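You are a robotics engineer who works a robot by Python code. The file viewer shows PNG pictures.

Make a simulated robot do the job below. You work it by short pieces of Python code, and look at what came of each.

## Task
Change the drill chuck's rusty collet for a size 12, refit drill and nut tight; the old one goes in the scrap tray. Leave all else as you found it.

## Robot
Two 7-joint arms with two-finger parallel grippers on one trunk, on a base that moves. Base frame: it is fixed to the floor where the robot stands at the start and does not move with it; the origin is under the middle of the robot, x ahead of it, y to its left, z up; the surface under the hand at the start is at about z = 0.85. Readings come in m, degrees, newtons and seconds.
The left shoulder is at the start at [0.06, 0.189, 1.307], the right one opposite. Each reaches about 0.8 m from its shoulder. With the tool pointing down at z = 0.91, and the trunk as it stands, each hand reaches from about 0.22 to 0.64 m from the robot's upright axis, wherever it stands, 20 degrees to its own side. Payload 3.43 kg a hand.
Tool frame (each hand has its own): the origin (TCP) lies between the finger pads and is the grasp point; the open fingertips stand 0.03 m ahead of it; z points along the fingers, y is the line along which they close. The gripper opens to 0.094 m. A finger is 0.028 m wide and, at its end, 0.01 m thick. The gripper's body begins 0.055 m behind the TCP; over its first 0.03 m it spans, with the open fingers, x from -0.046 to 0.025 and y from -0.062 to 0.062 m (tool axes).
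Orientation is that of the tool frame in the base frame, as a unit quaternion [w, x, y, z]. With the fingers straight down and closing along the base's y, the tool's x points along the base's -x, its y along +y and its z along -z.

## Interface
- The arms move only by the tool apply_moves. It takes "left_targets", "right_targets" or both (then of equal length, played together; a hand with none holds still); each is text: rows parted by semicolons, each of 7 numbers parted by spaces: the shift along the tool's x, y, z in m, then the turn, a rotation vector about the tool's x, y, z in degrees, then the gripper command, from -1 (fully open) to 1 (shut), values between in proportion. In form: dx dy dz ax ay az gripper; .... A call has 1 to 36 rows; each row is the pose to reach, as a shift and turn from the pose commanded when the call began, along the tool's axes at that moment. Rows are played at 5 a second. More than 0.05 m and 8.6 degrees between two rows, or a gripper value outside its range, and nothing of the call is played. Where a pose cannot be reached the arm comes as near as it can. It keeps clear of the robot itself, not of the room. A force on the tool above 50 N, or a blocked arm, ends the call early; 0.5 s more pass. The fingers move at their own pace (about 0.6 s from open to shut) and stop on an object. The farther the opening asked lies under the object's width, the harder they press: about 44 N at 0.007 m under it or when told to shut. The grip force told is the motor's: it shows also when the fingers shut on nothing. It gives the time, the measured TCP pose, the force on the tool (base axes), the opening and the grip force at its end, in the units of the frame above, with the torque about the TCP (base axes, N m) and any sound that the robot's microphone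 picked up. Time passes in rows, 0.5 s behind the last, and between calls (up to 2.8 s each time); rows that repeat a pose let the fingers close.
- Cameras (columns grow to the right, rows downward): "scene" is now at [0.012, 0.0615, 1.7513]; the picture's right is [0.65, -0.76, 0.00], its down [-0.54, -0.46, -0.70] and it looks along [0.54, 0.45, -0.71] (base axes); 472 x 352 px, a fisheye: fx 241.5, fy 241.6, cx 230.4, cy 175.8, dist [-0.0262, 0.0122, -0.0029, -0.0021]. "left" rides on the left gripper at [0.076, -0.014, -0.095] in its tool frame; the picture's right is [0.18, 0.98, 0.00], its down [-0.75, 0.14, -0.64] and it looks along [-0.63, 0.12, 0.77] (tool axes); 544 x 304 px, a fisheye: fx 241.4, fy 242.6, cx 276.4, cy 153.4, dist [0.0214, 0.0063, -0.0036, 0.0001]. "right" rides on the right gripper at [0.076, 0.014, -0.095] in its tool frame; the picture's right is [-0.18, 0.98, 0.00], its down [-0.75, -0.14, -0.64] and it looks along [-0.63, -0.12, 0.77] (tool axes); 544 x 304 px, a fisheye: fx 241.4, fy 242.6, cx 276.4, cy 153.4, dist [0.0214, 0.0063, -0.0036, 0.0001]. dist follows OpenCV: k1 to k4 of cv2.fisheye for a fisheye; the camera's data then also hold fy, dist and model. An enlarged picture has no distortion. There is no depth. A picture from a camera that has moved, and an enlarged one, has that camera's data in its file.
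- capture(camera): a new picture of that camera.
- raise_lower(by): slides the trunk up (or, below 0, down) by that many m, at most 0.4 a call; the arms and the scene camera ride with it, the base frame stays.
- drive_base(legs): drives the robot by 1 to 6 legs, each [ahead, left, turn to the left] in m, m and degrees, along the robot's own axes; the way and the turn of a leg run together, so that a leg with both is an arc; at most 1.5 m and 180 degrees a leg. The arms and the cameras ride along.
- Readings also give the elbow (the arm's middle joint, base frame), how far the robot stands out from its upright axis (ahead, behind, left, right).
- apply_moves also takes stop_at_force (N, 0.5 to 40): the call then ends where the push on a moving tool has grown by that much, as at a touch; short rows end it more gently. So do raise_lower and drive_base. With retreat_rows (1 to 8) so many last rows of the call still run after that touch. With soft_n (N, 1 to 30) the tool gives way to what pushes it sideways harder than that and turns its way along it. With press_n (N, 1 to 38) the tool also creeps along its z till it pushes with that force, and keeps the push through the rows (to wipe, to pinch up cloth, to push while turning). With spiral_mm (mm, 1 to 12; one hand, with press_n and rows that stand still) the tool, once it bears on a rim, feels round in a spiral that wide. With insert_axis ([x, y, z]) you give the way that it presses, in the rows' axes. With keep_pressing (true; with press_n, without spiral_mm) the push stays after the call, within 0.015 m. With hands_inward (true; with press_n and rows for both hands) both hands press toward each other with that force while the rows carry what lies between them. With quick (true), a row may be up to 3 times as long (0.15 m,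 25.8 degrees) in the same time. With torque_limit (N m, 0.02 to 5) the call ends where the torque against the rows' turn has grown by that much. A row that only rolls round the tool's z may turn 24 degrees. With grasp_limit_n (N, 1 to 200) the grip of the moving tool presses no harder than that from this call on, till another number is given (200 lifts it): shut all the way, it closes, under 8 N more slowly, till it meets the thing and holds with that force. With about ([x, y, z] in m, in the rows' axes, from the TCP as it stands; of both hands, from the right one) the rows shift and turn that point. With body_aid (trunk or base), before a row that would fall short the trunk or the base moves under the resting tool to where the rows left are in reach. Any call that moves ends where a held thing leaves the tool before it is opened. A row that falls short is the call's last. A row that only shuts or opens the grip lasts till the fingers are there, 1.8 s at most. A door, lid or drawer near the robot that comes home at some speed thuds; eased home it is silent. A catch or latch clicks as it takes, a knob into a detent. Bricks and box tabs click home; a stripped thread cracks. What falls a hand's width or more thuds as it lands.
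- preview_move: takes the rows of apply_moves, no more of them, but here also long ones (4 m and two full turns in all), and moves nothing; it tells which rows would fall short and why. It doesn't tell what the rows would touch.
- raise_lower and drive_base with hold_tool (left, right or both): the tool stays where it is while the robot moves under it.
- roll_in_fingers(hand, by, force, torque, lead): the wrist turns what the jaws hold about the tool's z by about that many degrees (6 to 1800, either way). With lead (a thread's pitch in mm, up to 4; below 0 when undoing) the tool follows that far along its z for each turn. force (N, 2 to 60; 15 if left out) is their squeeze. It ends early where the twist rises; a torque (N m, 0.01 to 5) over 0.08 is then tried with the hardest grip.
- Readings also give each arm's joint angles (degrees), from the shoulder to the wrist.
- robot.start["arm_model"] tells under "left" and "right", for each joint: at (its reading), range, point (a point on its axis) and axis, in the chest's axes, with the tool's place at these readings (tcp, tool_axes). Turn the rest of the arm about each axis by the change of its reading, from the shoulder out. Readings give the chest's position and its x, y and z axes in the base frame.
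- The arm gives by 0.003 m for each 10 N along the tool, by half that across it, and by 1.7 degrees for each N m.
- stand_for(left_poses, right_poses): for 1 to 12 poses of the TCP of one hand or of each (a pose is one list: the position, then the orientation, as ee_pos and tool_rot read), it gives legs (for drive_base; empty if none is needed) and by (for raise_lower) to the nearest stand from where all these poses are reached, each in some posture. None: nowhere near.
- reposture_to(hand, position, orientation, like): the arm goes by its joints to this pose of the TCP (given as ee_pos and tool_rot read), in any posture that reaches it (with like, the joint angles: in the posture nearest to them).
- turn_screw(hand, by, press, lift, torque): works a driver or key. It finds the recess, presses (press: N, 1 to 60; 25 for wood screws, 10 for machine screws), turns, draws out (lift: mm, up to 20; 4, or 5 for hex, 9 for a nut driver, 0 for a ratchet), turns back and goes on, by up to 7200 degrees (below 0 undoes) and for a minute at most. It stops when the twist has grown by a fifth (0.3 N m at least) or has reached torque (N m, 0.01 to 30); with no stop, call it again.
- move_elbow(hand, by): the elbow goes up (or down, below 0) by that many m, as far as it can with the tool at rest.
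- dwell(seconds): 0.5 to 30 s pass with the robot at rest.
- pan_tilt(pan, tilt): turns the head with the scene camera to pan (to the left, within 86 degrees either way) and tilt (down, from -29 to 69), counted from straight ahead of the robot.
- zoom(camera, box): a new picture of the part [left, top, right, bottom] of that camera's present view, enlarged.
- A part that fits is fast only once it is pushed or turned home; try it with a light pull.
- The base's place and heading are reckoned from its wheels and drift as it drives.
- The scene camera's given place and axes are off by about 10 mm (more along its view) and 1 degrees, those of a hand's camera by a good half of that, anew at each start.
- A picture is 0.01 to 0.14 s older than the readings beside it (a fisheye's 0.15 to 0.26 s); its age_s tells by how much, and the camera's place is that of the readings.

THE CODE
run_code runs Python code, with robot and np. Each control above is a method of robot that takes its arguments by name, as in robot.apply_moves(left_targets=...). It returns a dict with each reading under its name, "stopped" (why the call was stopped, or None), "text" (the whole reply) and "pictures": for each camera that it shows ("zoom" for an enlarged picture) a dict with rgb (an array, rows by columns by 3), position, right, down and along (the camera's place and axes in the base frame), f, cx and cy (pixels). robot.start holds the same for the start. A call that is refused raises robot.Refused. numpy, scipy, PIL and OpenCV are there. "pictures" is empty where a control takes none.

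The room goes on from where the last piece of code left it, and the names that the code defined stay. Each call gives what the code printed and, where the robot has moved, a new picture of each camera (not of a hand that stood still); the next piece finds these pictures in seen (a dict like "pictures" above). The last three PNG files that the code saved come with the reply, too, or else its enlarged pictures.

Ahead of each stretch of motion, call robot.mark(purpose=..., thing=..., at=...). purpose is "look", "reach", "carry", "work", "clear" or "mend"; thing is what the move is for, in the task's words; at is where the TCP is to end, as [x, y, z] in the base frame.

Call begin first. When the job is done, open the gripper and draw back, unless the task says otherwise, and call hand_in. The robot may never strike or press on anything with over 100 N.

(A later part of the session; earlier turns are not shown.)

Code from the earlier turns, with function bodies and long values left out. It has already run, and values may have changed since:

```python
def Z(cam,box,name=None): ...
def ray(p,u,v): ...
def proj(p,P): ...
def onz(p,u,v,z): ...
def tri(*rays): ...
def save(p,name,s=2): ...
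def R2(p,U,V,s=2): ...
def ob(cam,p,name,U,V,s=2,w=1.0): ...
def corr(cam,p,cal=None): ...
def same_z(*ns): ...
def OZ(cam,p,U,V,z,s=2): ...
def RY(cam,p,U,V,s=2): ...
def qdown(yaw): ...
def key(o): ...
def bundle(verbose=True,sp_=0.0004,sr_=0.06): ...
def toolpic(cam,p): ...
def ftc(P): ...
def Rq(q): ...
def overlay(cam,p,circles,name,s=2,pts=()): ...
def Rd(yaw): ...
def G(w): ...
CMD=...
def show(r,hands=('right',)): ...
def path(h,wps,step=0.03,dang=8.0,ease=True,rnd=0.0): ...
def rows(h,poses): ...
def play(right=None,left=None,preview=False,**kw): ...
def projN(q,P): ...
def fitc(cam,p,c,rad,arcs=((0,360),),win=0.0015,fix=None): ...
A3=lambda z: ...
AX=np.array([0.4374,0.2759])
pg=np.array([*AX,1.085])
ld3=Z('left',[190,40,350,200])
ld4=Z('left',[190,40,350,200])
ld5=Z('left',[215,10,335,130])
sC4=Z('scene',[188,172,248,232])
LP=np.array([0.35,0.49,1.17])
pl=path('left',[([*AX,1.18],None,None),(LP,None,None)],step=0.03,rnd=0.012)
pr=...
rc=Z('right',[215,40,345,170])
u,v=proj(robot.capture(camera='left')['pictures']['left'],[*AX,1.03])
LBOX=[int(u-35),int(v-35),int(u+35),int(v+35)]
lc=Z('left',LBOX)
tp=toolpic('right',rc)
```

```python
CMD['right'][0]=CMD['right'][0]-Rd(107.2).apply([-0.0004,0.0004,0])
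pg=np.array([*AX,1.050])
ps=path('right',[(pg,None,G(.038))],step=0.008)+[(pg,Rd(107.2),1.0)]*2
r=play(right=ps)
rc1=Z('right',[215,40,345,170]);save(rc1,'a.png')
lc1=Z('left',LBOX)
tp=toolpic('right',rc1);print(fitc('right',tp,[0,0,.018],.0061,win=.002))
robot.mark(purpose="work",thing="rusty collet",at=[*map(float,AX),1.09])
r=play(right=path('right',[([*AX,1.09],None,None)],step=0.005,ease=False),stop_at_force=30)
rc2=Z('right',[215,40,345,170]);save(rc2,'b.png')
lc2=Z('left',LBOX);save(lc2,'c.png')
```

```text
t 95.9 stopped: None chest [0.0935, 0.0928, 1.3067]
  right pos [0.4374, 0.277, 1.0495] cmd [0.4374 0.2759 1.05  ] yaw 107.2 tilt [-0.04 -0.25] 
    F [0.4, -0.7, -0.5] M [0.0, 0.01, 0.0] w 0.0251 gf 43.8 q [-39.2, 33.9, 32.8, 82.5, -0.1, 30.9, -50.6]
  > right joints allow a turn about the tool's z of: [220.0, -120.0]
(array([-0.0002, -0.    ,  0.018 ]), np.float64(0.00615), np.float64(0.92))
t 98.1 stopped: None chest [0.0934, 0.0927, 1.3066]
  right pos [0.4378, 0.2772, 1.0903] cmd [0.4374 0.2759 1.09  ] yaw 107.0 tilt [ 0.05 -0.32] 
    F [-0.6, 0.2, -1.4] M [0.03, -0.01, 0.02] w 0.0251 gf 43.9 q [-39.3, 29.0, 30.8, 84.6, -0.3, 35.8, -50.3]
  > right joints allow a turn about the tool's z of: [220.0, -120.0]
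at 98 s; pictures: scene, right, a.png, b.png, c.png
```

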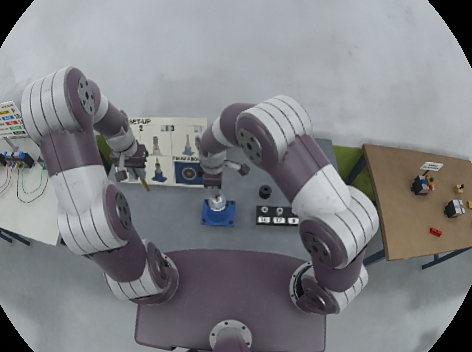

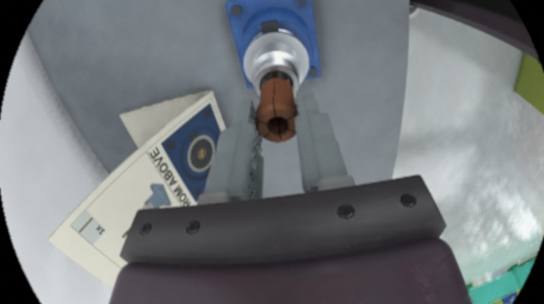

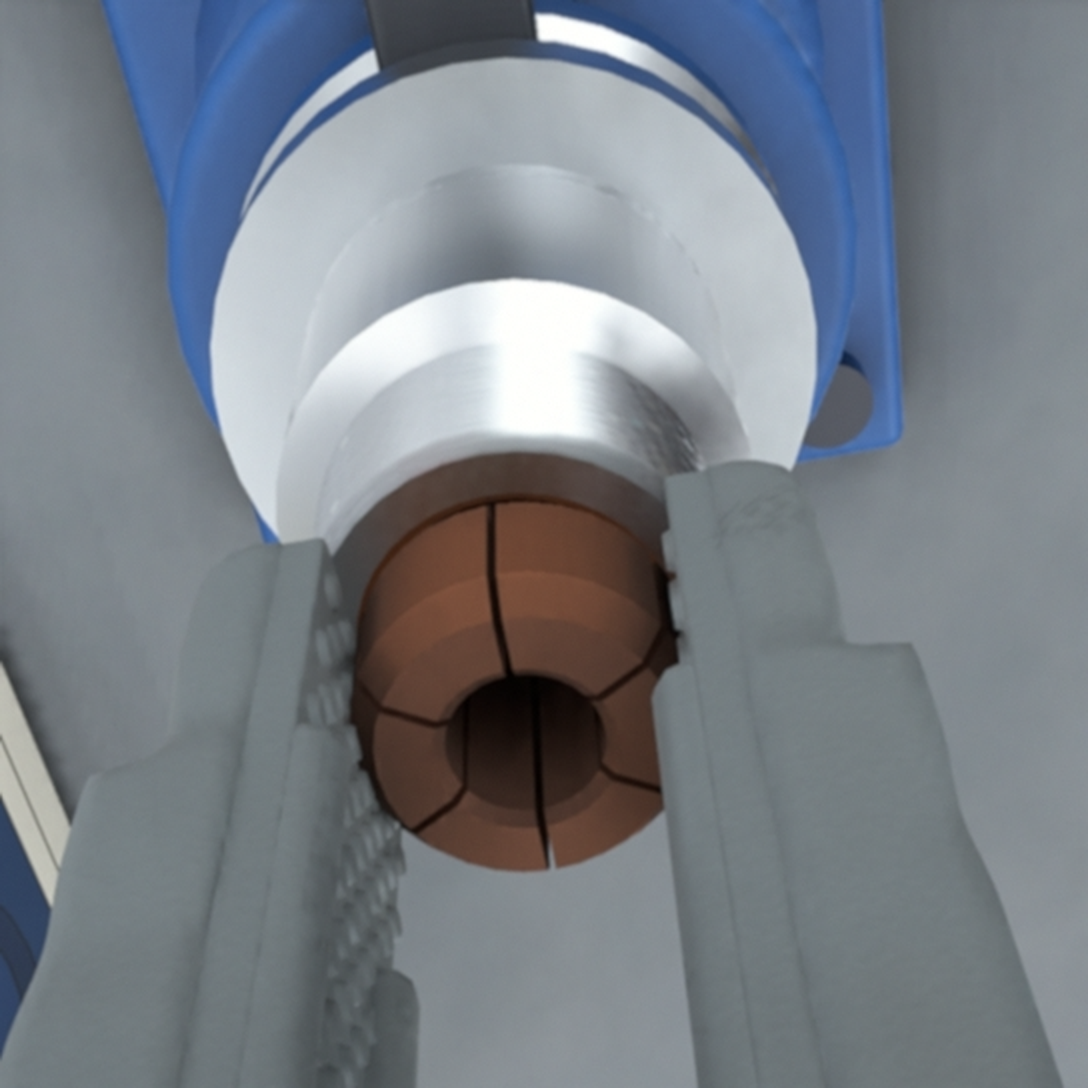

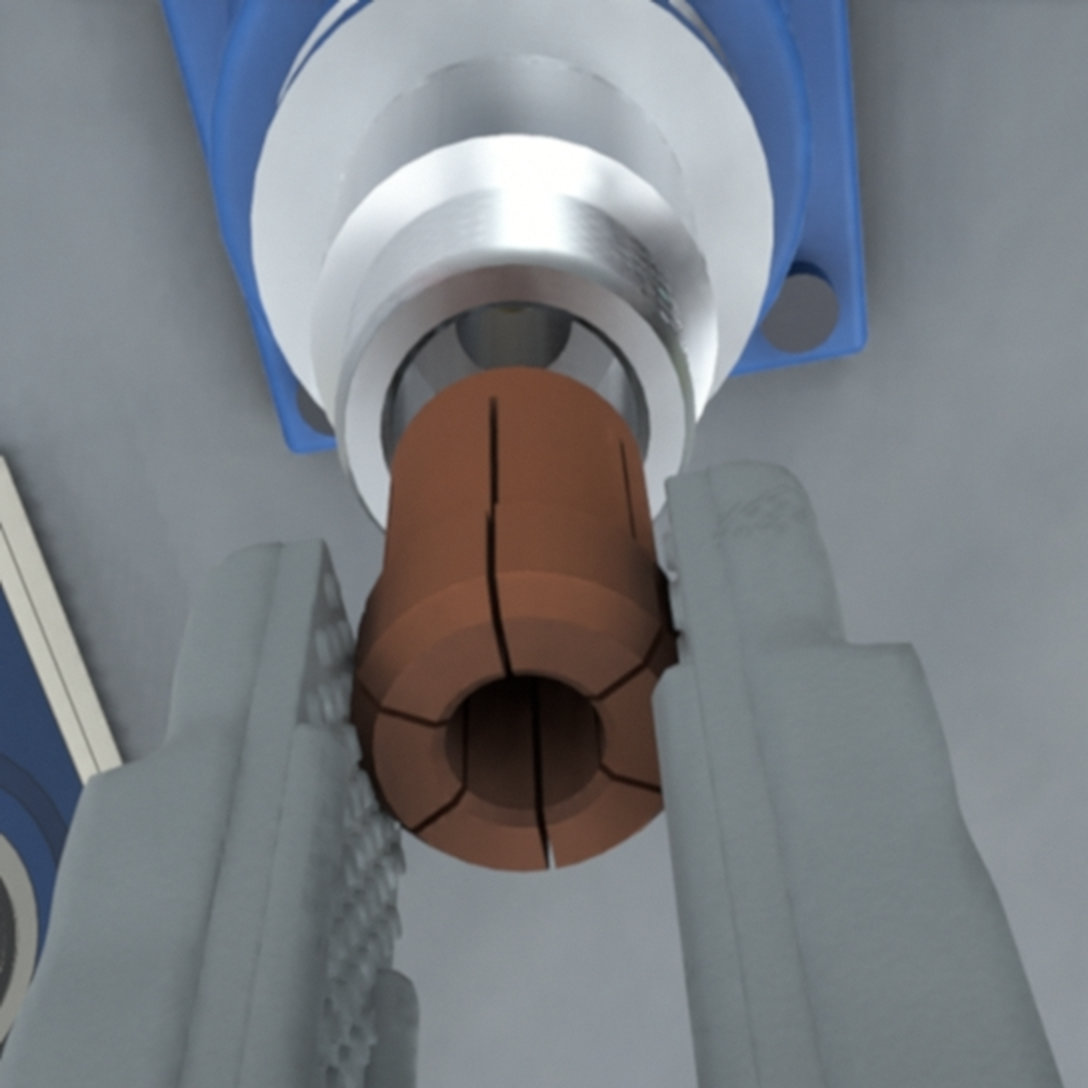

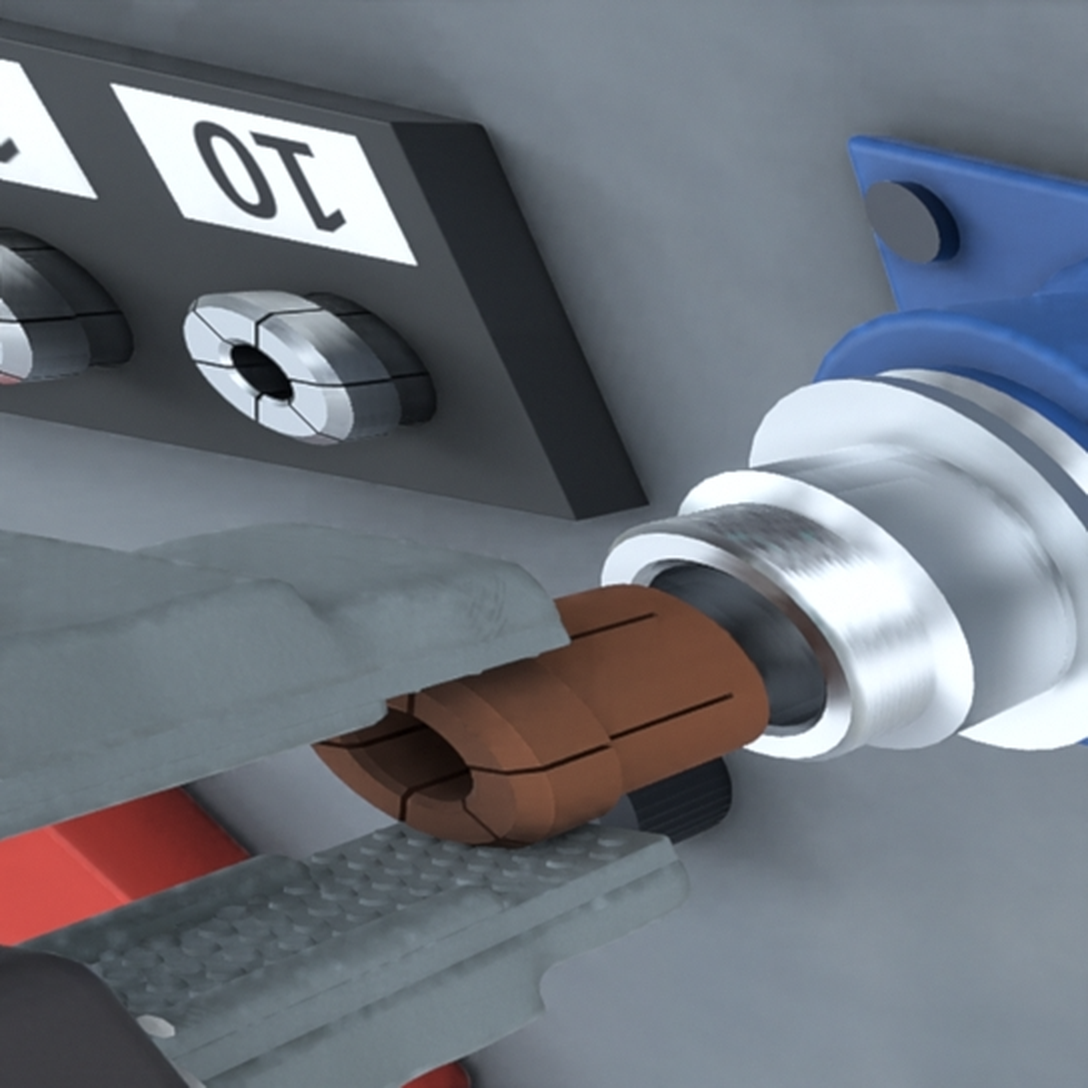

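```python
TP=np.array([0.718,-0.024])
robot.mark(purpose="carry",thing="rusty collet",at=[*map(float,TP),0.915])
ps=path('right',[([0.50,0.21,1.10],None,None),([0.70,-0.005,1.01],None,None),([*TP,0.97],None,None),([*TP,0.928],None,None)],step=0.035,rnd=0.03)
pv=robot.preview_move(right_targets=rows('right',ps))['text'];print(pv)
if pv.startswith('every row'):
    r=play(right=ps)
    if not r['stopped']:
        r=play(right=path('right',[([*TP,0.907],None,None)],step=0.003,ease=False),stop_at_force=3)
save(Z('right',[170,0,390,220]),'a.png')
save(Z('scene',[188,172,248,232]),'b.png')
```

```text
every row is in reach
t 102.5 stopped: None chest [0.0958, 0.0919, 1.307]
  right pos [0.7159, -0.0232, 0.9305] cmd [ 0.718 -0.024  0.928] yaw 107.0 tilt [ 0.05 -0.32] 
    F [-0.4, -0.5, -2.4] M [0.01, 0.01, -0.05] w 0.0251 gf 44.4 q [11.8, 71.4, 19.7, 48.5, -0.4, 40.4, -101.4]
  > right joints allow a turn about the tool's z of: [270.0, -70.0]
t 104.5 stopped: stopped in row 8 (right hand): the force on the tool changed by as much as was asked; the commanded pose now lies on the row's line, as far along as the tool got chest [0.0957, 0.0919, 1.307]
  right pos [0.7179, -0.023, 0.9157] cmd [ 0.7179 -0.023   0.9157] yaw 107.0 tilt [ 0.05 -0.32] 
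    F [-0.1, 0.2, -0.5] M [0.02, 0.01, -0.02] w 0.0251 gf 44.3 q [11.7, 74.8, 18.6, 46.0, -0.4, 40.5, -101.3]
  > right joints allow a turn about the tool's z of: [270.0, -70.0]
  > stopped in row 8 (right hand): the force on the tool changed by as much as was asked; the commanded pose now lies on the row's line, as far along as the tool got
at 104 s; pictures: scene, right, a.png, b.png
```

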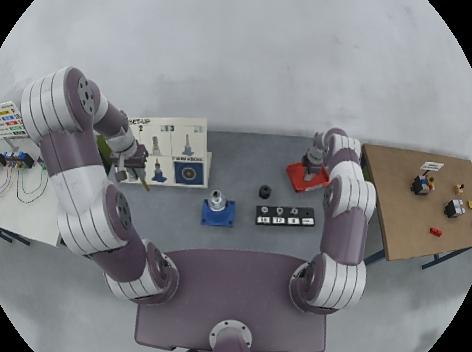

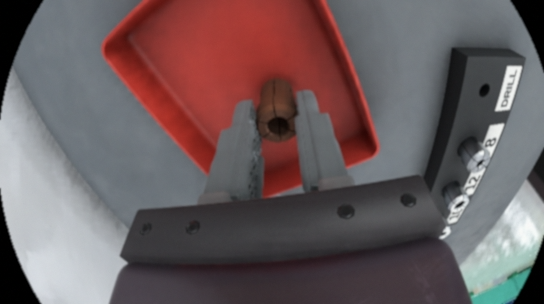

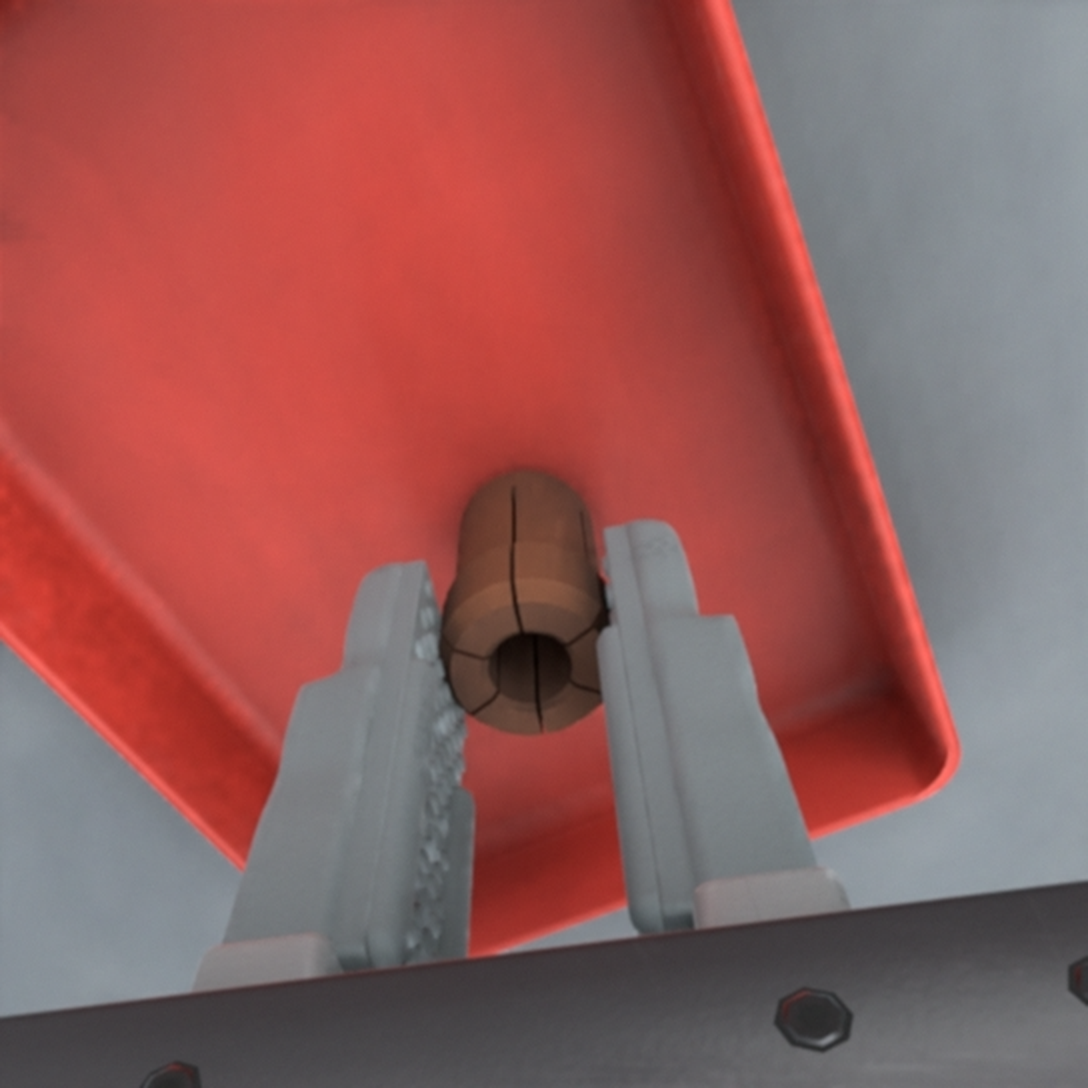

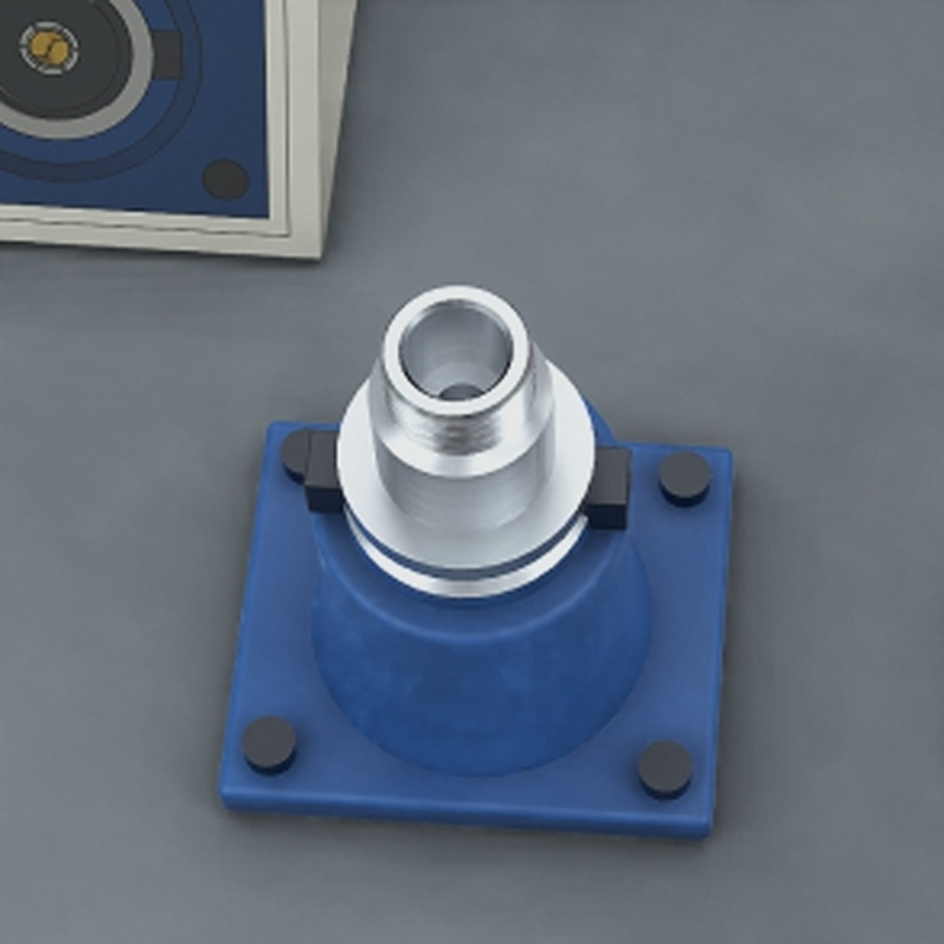

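```python
C12=np.array([0.516,0.0498])
CMD['right'][0]=np.array([0.7175,-0.0235,0.9157])
robot.mark(purpose="clear",thing="rusty collet",at=[0.7175,-0.0235,0.9157])
p0,R0,_=CMD['right']
r=play(right=[(p0,R0,G(.042))])
robot.mark(purpose="reach",thing="size 12 collet",at=[*map(float,C12),0.9115])
r=play(right=path('right',[([*p0[:2],0.97],None,None),([*C12,0.97],Rd(107.2),None),([*C12,0.9335],None,None)],step=0.028,rnd=0.02))
rn=Z('right',[215,40,345,170]);save(rn,'a.png')
tp=toolpic('right',rn)
print(fitc('right',tp,[0,0,.039],.0114,win=.002),fitc('right',tp,[0,0,.040],.0062,win=.003))
```

```text
t 105.0 stopped: None chest [0.0957, 0.0918, 1.307]
  right pos [0.7158, -0.0236, 0.9154] cmd [ 0.7175 -0.0235  0.9157] yaw 107.2 tilt [-0.02 -0.41] 
    F [0.0, -0.3, 0.7] M [-0.02, 0.04, -0.03] w 0.0421 gf 0.0 q [11.7, 74.6, 18.8, 46.2, -0.4, 40.4, -101.3]
  > right joints allow a turn about the tool's z of: [270.0, -70.0]
t 108.1 stopped: None chest [0.0944, 0.0914, 1.3067]
  right pos [0.515, 0.0503, 0.9314] cmd [0.516  0.0498 0.9335] yaw 107.2 tilt [ 0.09 -0.07] 
    F [0.3, 0.5, -0.7] M [-0.03, 0.03, 0.02] w 0.0421 gf 0.1 q [-4.2, 40.6, 46.0, 86.7, 0.3, 6.6, -86.0]
  > right joints allow a turn about the tool's z of: [360.0, -80.0]
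(array([-0.001 , -0.0006,  0.039 ]), np.float64(0.01167), np.float64(0.95)) (array([-0.0006, -0.0005,  0.04  ]), np.float64(0.00639), np.float64(0.6))
at 108 s; pictures: scene, right, a.png
```

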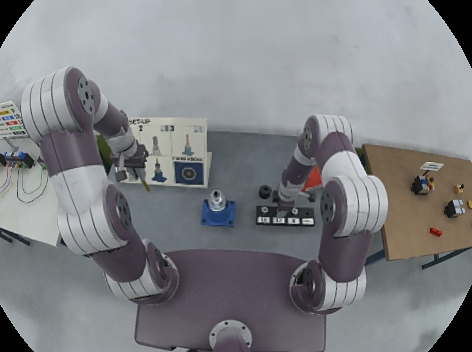

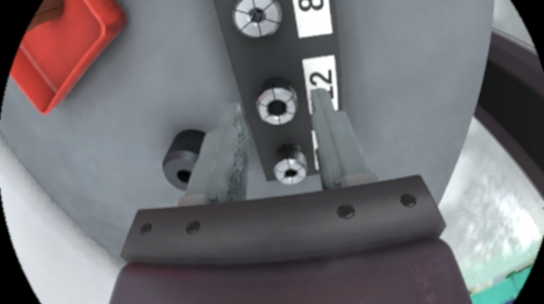

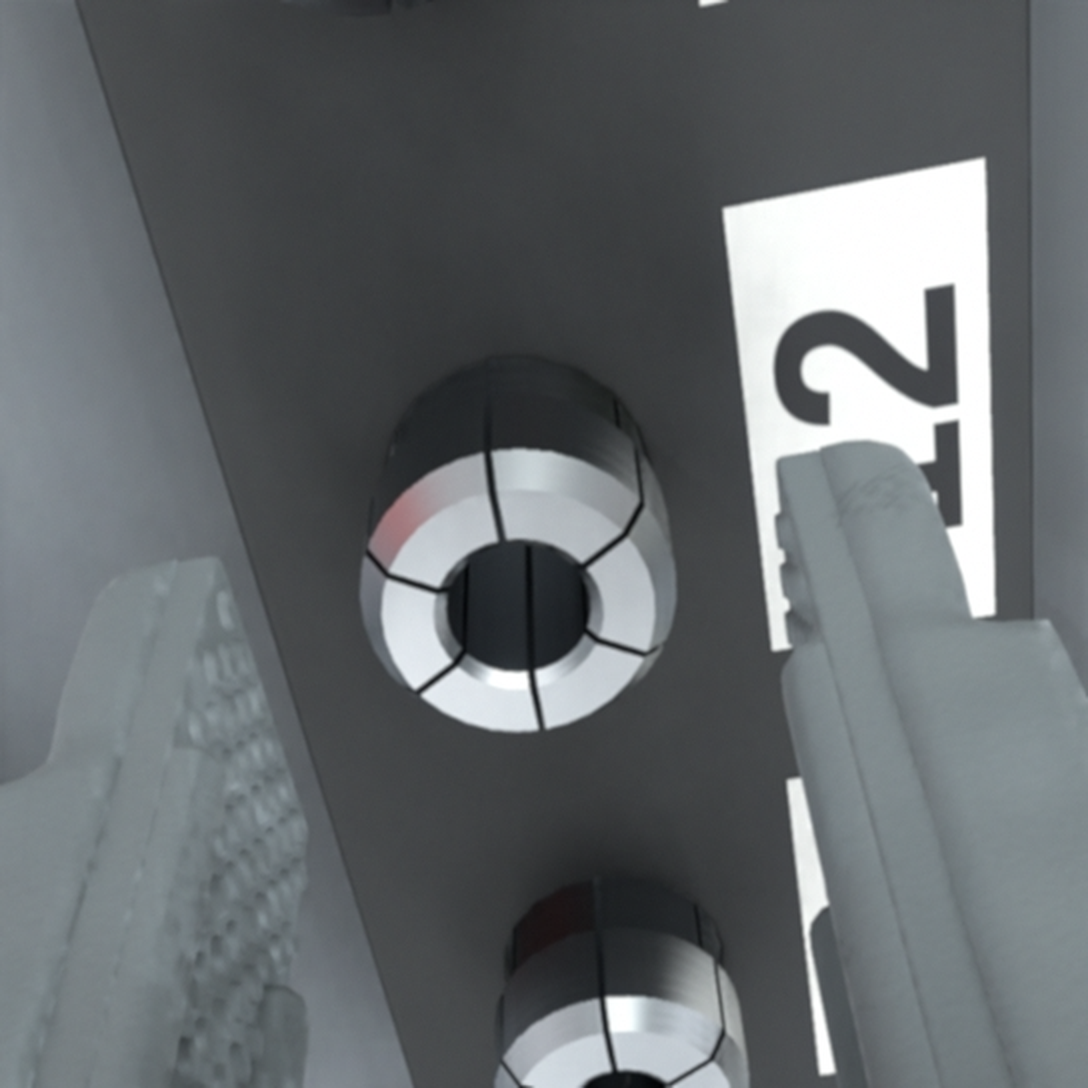

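```python
CMD['right'][0]=np.array([0.5155,0.0499,0.9320])
pg=CMD['right'][0]+Rd(107.2).apply([-0.0001,-0.0004,0.0204]);C12=pg[:2].copy()
r=play(right=path('right',[(pg,None,G(.037))],step=0.008)+[(pg,Rd(107.2),1.0)]*2)
rn1=Z('right',[215,40,345,170]);save(rn1,'a.png')
robot.mark(purpose="carry",thing="size 12 collet",at=[*map(float,AX),1.05])
if not r['stopped'] and 0.023<r['right_grip_width']<0.028:
    r=play(right=path('right',[([*C12,pg[2]+0.03],None,None)],step=0.005,ease=False),stop_at_force=15)
rn2=Z('right',[215,40,345,170]);save(rn2,'b.png')
print(fitc('right',toolpic('right',rn2),[0,0,.018],.0061,win=.0015))
```

```text
t 110.0 stopped: None chest [0.0946, 0.0915, 1.3066]
  right pos [0.5164, 0.0503, 0.914] cmd [0.5159 0.0501 0.9116] yaw 107.1 tilt [0.32 0.05] 
    F [0.1, -0.4, 0.3] M [-0.03, 0.0, 0.0] w 0.0251 gf 43.9 q [-4.2, 44.2, 46.1, 83.9, -0.5, 5.3, -85.1]
  > right joints allow a turn about the tool's z of: [360.0, -80.0]
t 112.4 stopped: None chest [0.0945, 0.0915, 1.3066]
  right pos [0.5172, 0.0487, 0.9418] cmd [0.5159 0.0501 0.9416] yaw 107.1 tilt [0.32 0.05] 
    F [0.0, -0.2, -0.6] M [0.02, -0.01, -0.01] w 0.0251 gf 44.0 q [-4.0, 38.7, 45.8, 88.1, -0.2, 7.0, -85.6]
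  > right joints allow a turn about the tool's z of: [260.0, -80.0]
(array([0.0011, 0.0002, 0.018 ]), np.float64(0.00616), np.float64(0.67))
at 112 s; pictures: scene, right, a.png, b.png
```

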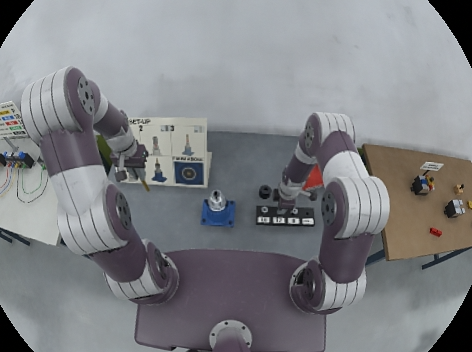

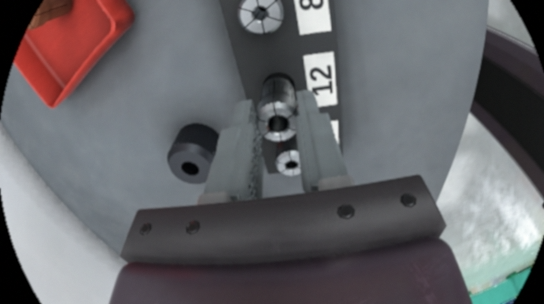

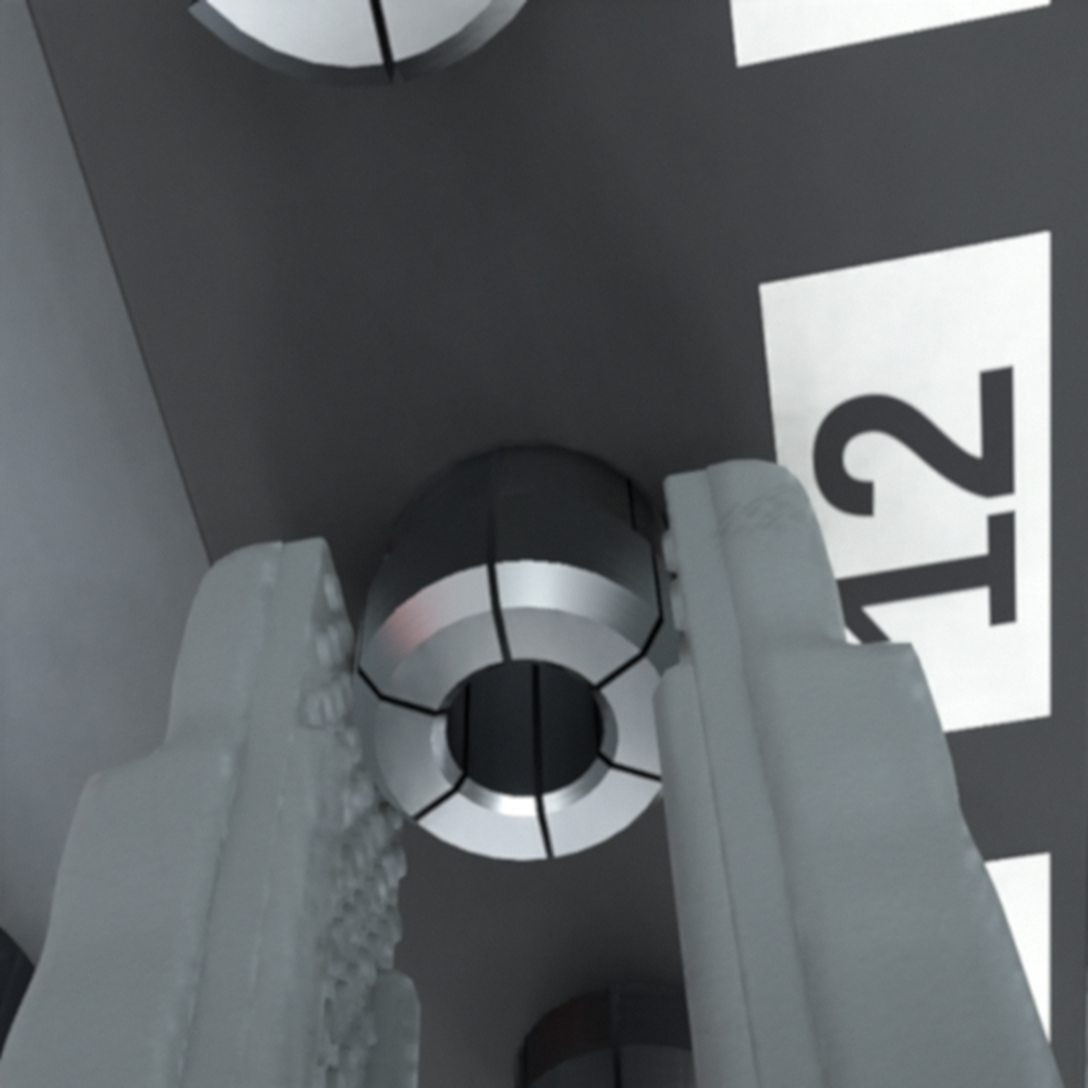

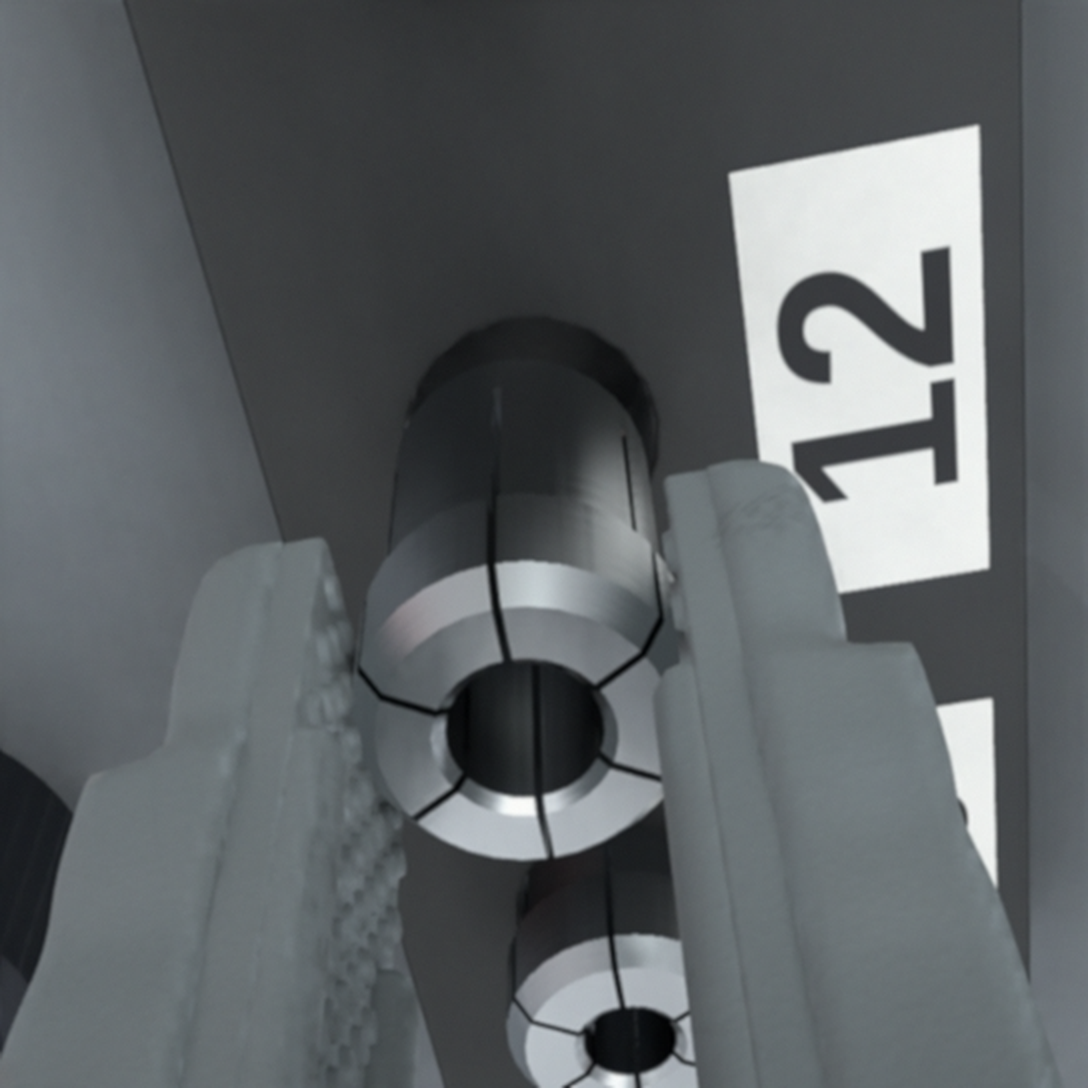

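```python
A2=(np.array([*AX,0])-Rd(107.2).apply([0.0008,0.0001,0]))[:2]
r=play(right=path('right',[([*C12,0.99],None,None),([0.462,0.205,1.115],None,None),([*A2,1.115],None,None),([*A2,1.09],None,None)],step=0.028,rnd=0.02))
rn3=Z('right',[215,40,345,170]);save(rn3,'a.png')
lc3=Z('left',LBOX);save(lc3,'b.png')
for p in (rc2,rn3):
    tp=toolpic('right',p);print(fitc('right',tp,[0,0,.074],.0137,arcs=((-95,95),),win=.002),fitc('right',tp,[0,0,.121],.031,arcs=((-120,-50),(50,120)),win=.003))
```

```text
t 116.2 stopped: None chest [0.0944, 0.0924, 1.3075]
  right pos [0.4364, 0.2752, 1.0895] cmd [0.4373 0.2767 1.09  ] yaw 107.1 tilt [0.32 0.05] 
    F [0.6, 0.2, -1.6] M [-0.03, 0.01, 0.02] w 0.0251 gf 44.1 q [-39.3, 28.6, 30.7, 85.5, -0.4, 34.9, -50.2]
  > right joints allow a turn about the tool's z of: [220.0, -120.0]
(array([-0.0004, -0.0005,  0.074 ]), np.float64(0.01339), np.float64(0.98)) (array([ 0.0014, -0.0002,  0.121 ]), np.float64(0.0309), np.float64(0.94))
(array([-0.0006, -0.0012,  0.074 ]), np.float64(0.01332), np.float64(1.0)) (array([ 0.0014, -0.0005,  0.121 ]), np.float64(0.03073), np.float64(0.96))
at 116 s; pictures: scene, right, a.png, b.png
```

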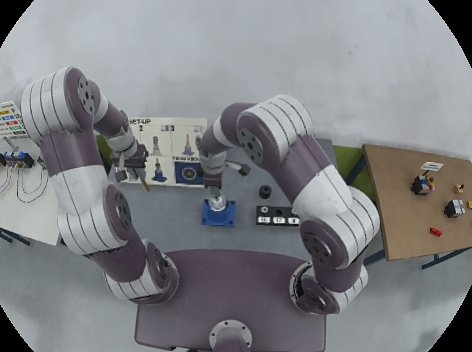

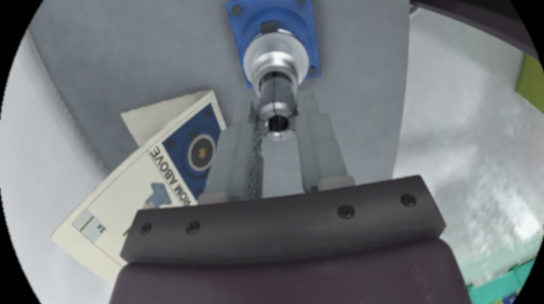

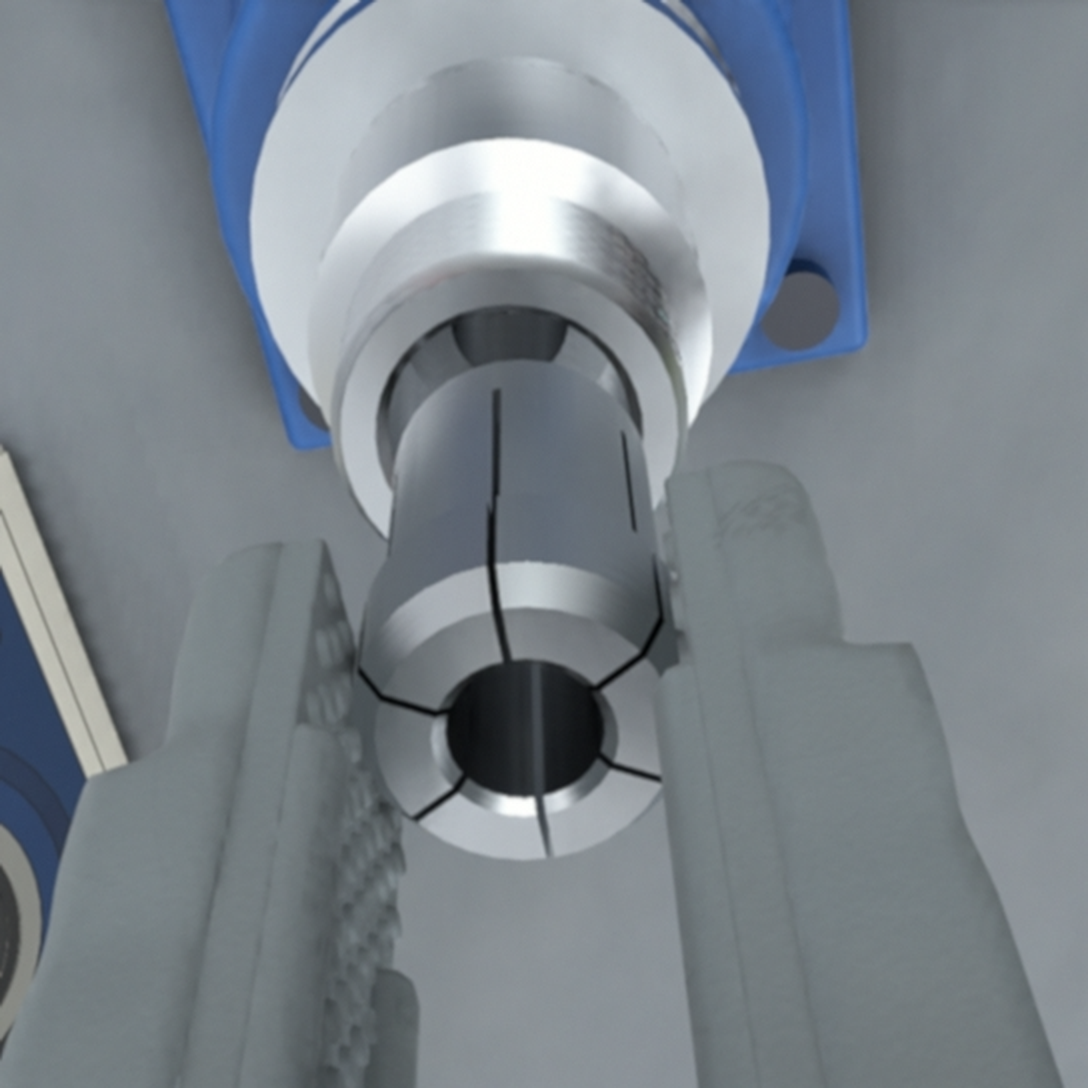

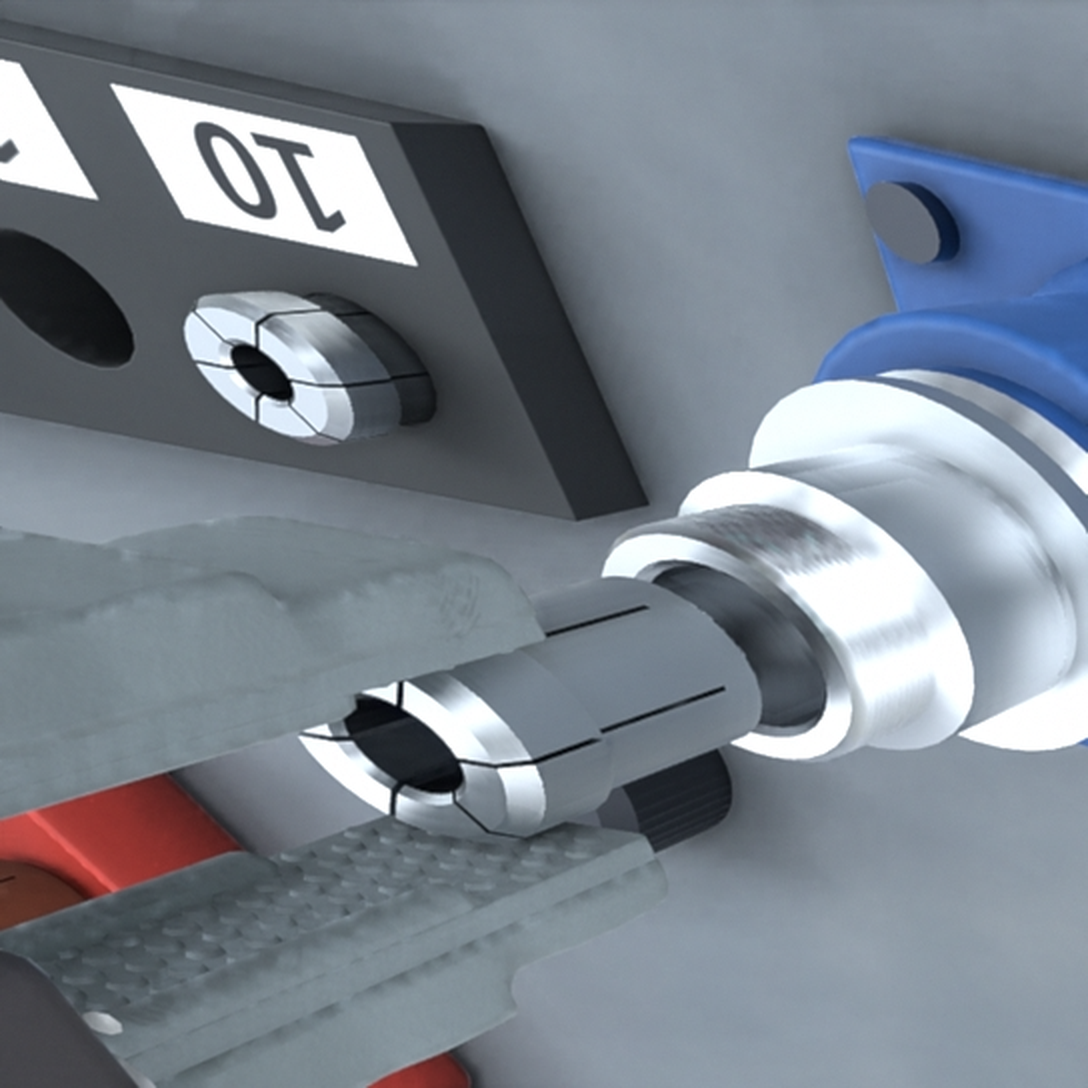

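```python
def J(cam,p,P,s=2):
    q=corr(cam,p);return np.array([(proj(q,P+1e-4*e)-proj(q,P))/1e-4*s for e in np.eye(3)]).T
P=A3(1.03)
A=np.vstack([J('left',lc3,P),J('right',rn3,P)]);b=np.array([-8,-8,9,-11.])
d,*_=np.linalg.lstsq(A,b,rcond=None);print(d*1000,A@d-b,Rd(107.2).inv().apply(d)*1000)
save(Z('scene',[280,150,340,210]),'a.png')
```

```text
[-0.7089 -1.0856 -0.2191] [-0.016  -0.2723 -0.1679  0.0822] [0.8275 0.9982 0.2191]
at 116 s; pictures: a.png
```

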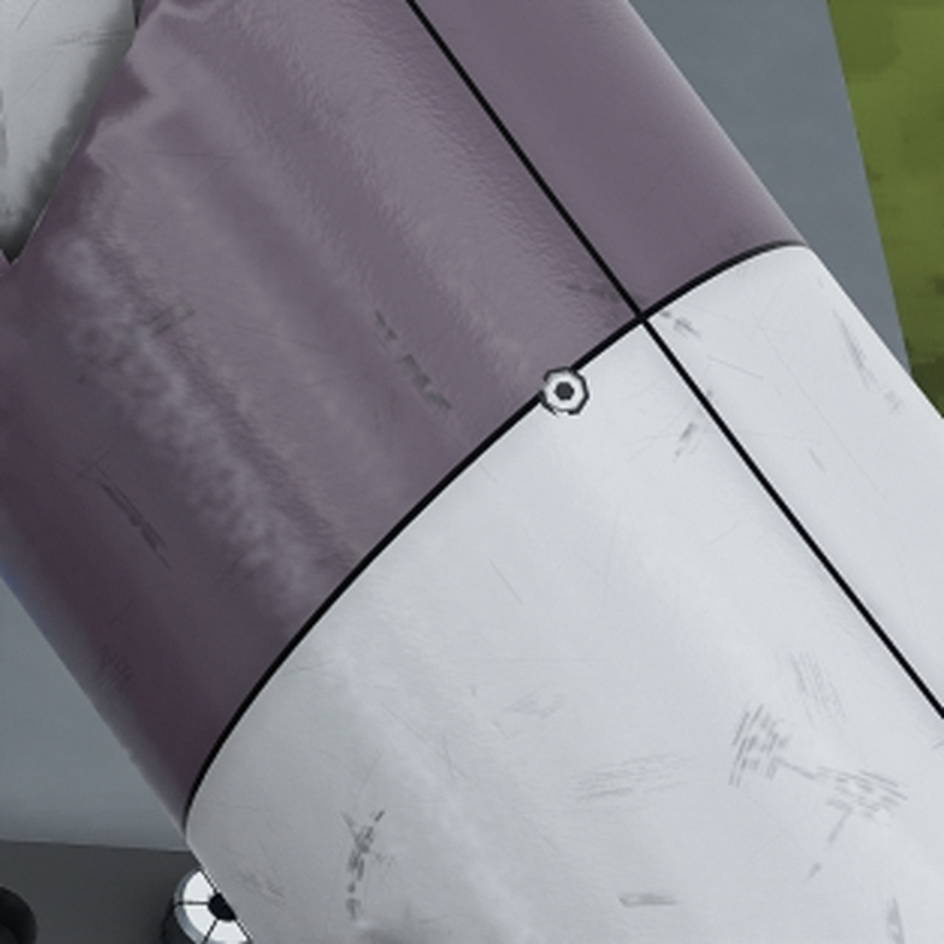

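```python
A2=(np.array([*A2,0])-Rd(107.2).apply([0.0009,0.0012,0]))[:2]
robot.mark(purpose="work",thing="size 12 collet",at=[*map(float,A2),1.05])
ps=[(np.array([*A2,z]),Rd(107.2),1.0) for z in (1.086,1.082,1.078,1.074,1.069,1.064,1.059,1.055,1.052,1.050,1.048,1.046,1.044)]
r=play(right=ps,stop_at_force=12)
rn4=Z('right',[215,40,345,170]);save(rn4,'a.png')
lc4=Z('left',LBOX);save(lc4,'b.png');save(lc1,'c.png')
```

```text
t 119.4 stopped: stopped in row 13 (right hand): the force on the tool changed by as much as was asked; the commanded pose now lies on the row's line, as far along as the tool got chest [0.0942, 0.0922, 1.3075]
  right pos [0.4379, 0.2776, 1.0509] cmd [0.4379 0.2776 1.0509] yaw 107.1 tilt [0.32 0.05] 
    F [0.5, 0.1, -0.4] M [-0.02, 0.03, 0.0] w 0.0251 gf 44.3 q [-39.2, 33.7, 32.4, 83.0, -0.4, 30.6, -50.3]
  > right joints allow a turn about the tool's z of: [220.0, -120.0]
  > stopped in row 13 (right hand): the force on the tool changed by as much as was asked; the commanded pose now lies on the row's line, as far along as the tool got
at 119 s; pictures: scene, right, a.png, b.png, c.png
```

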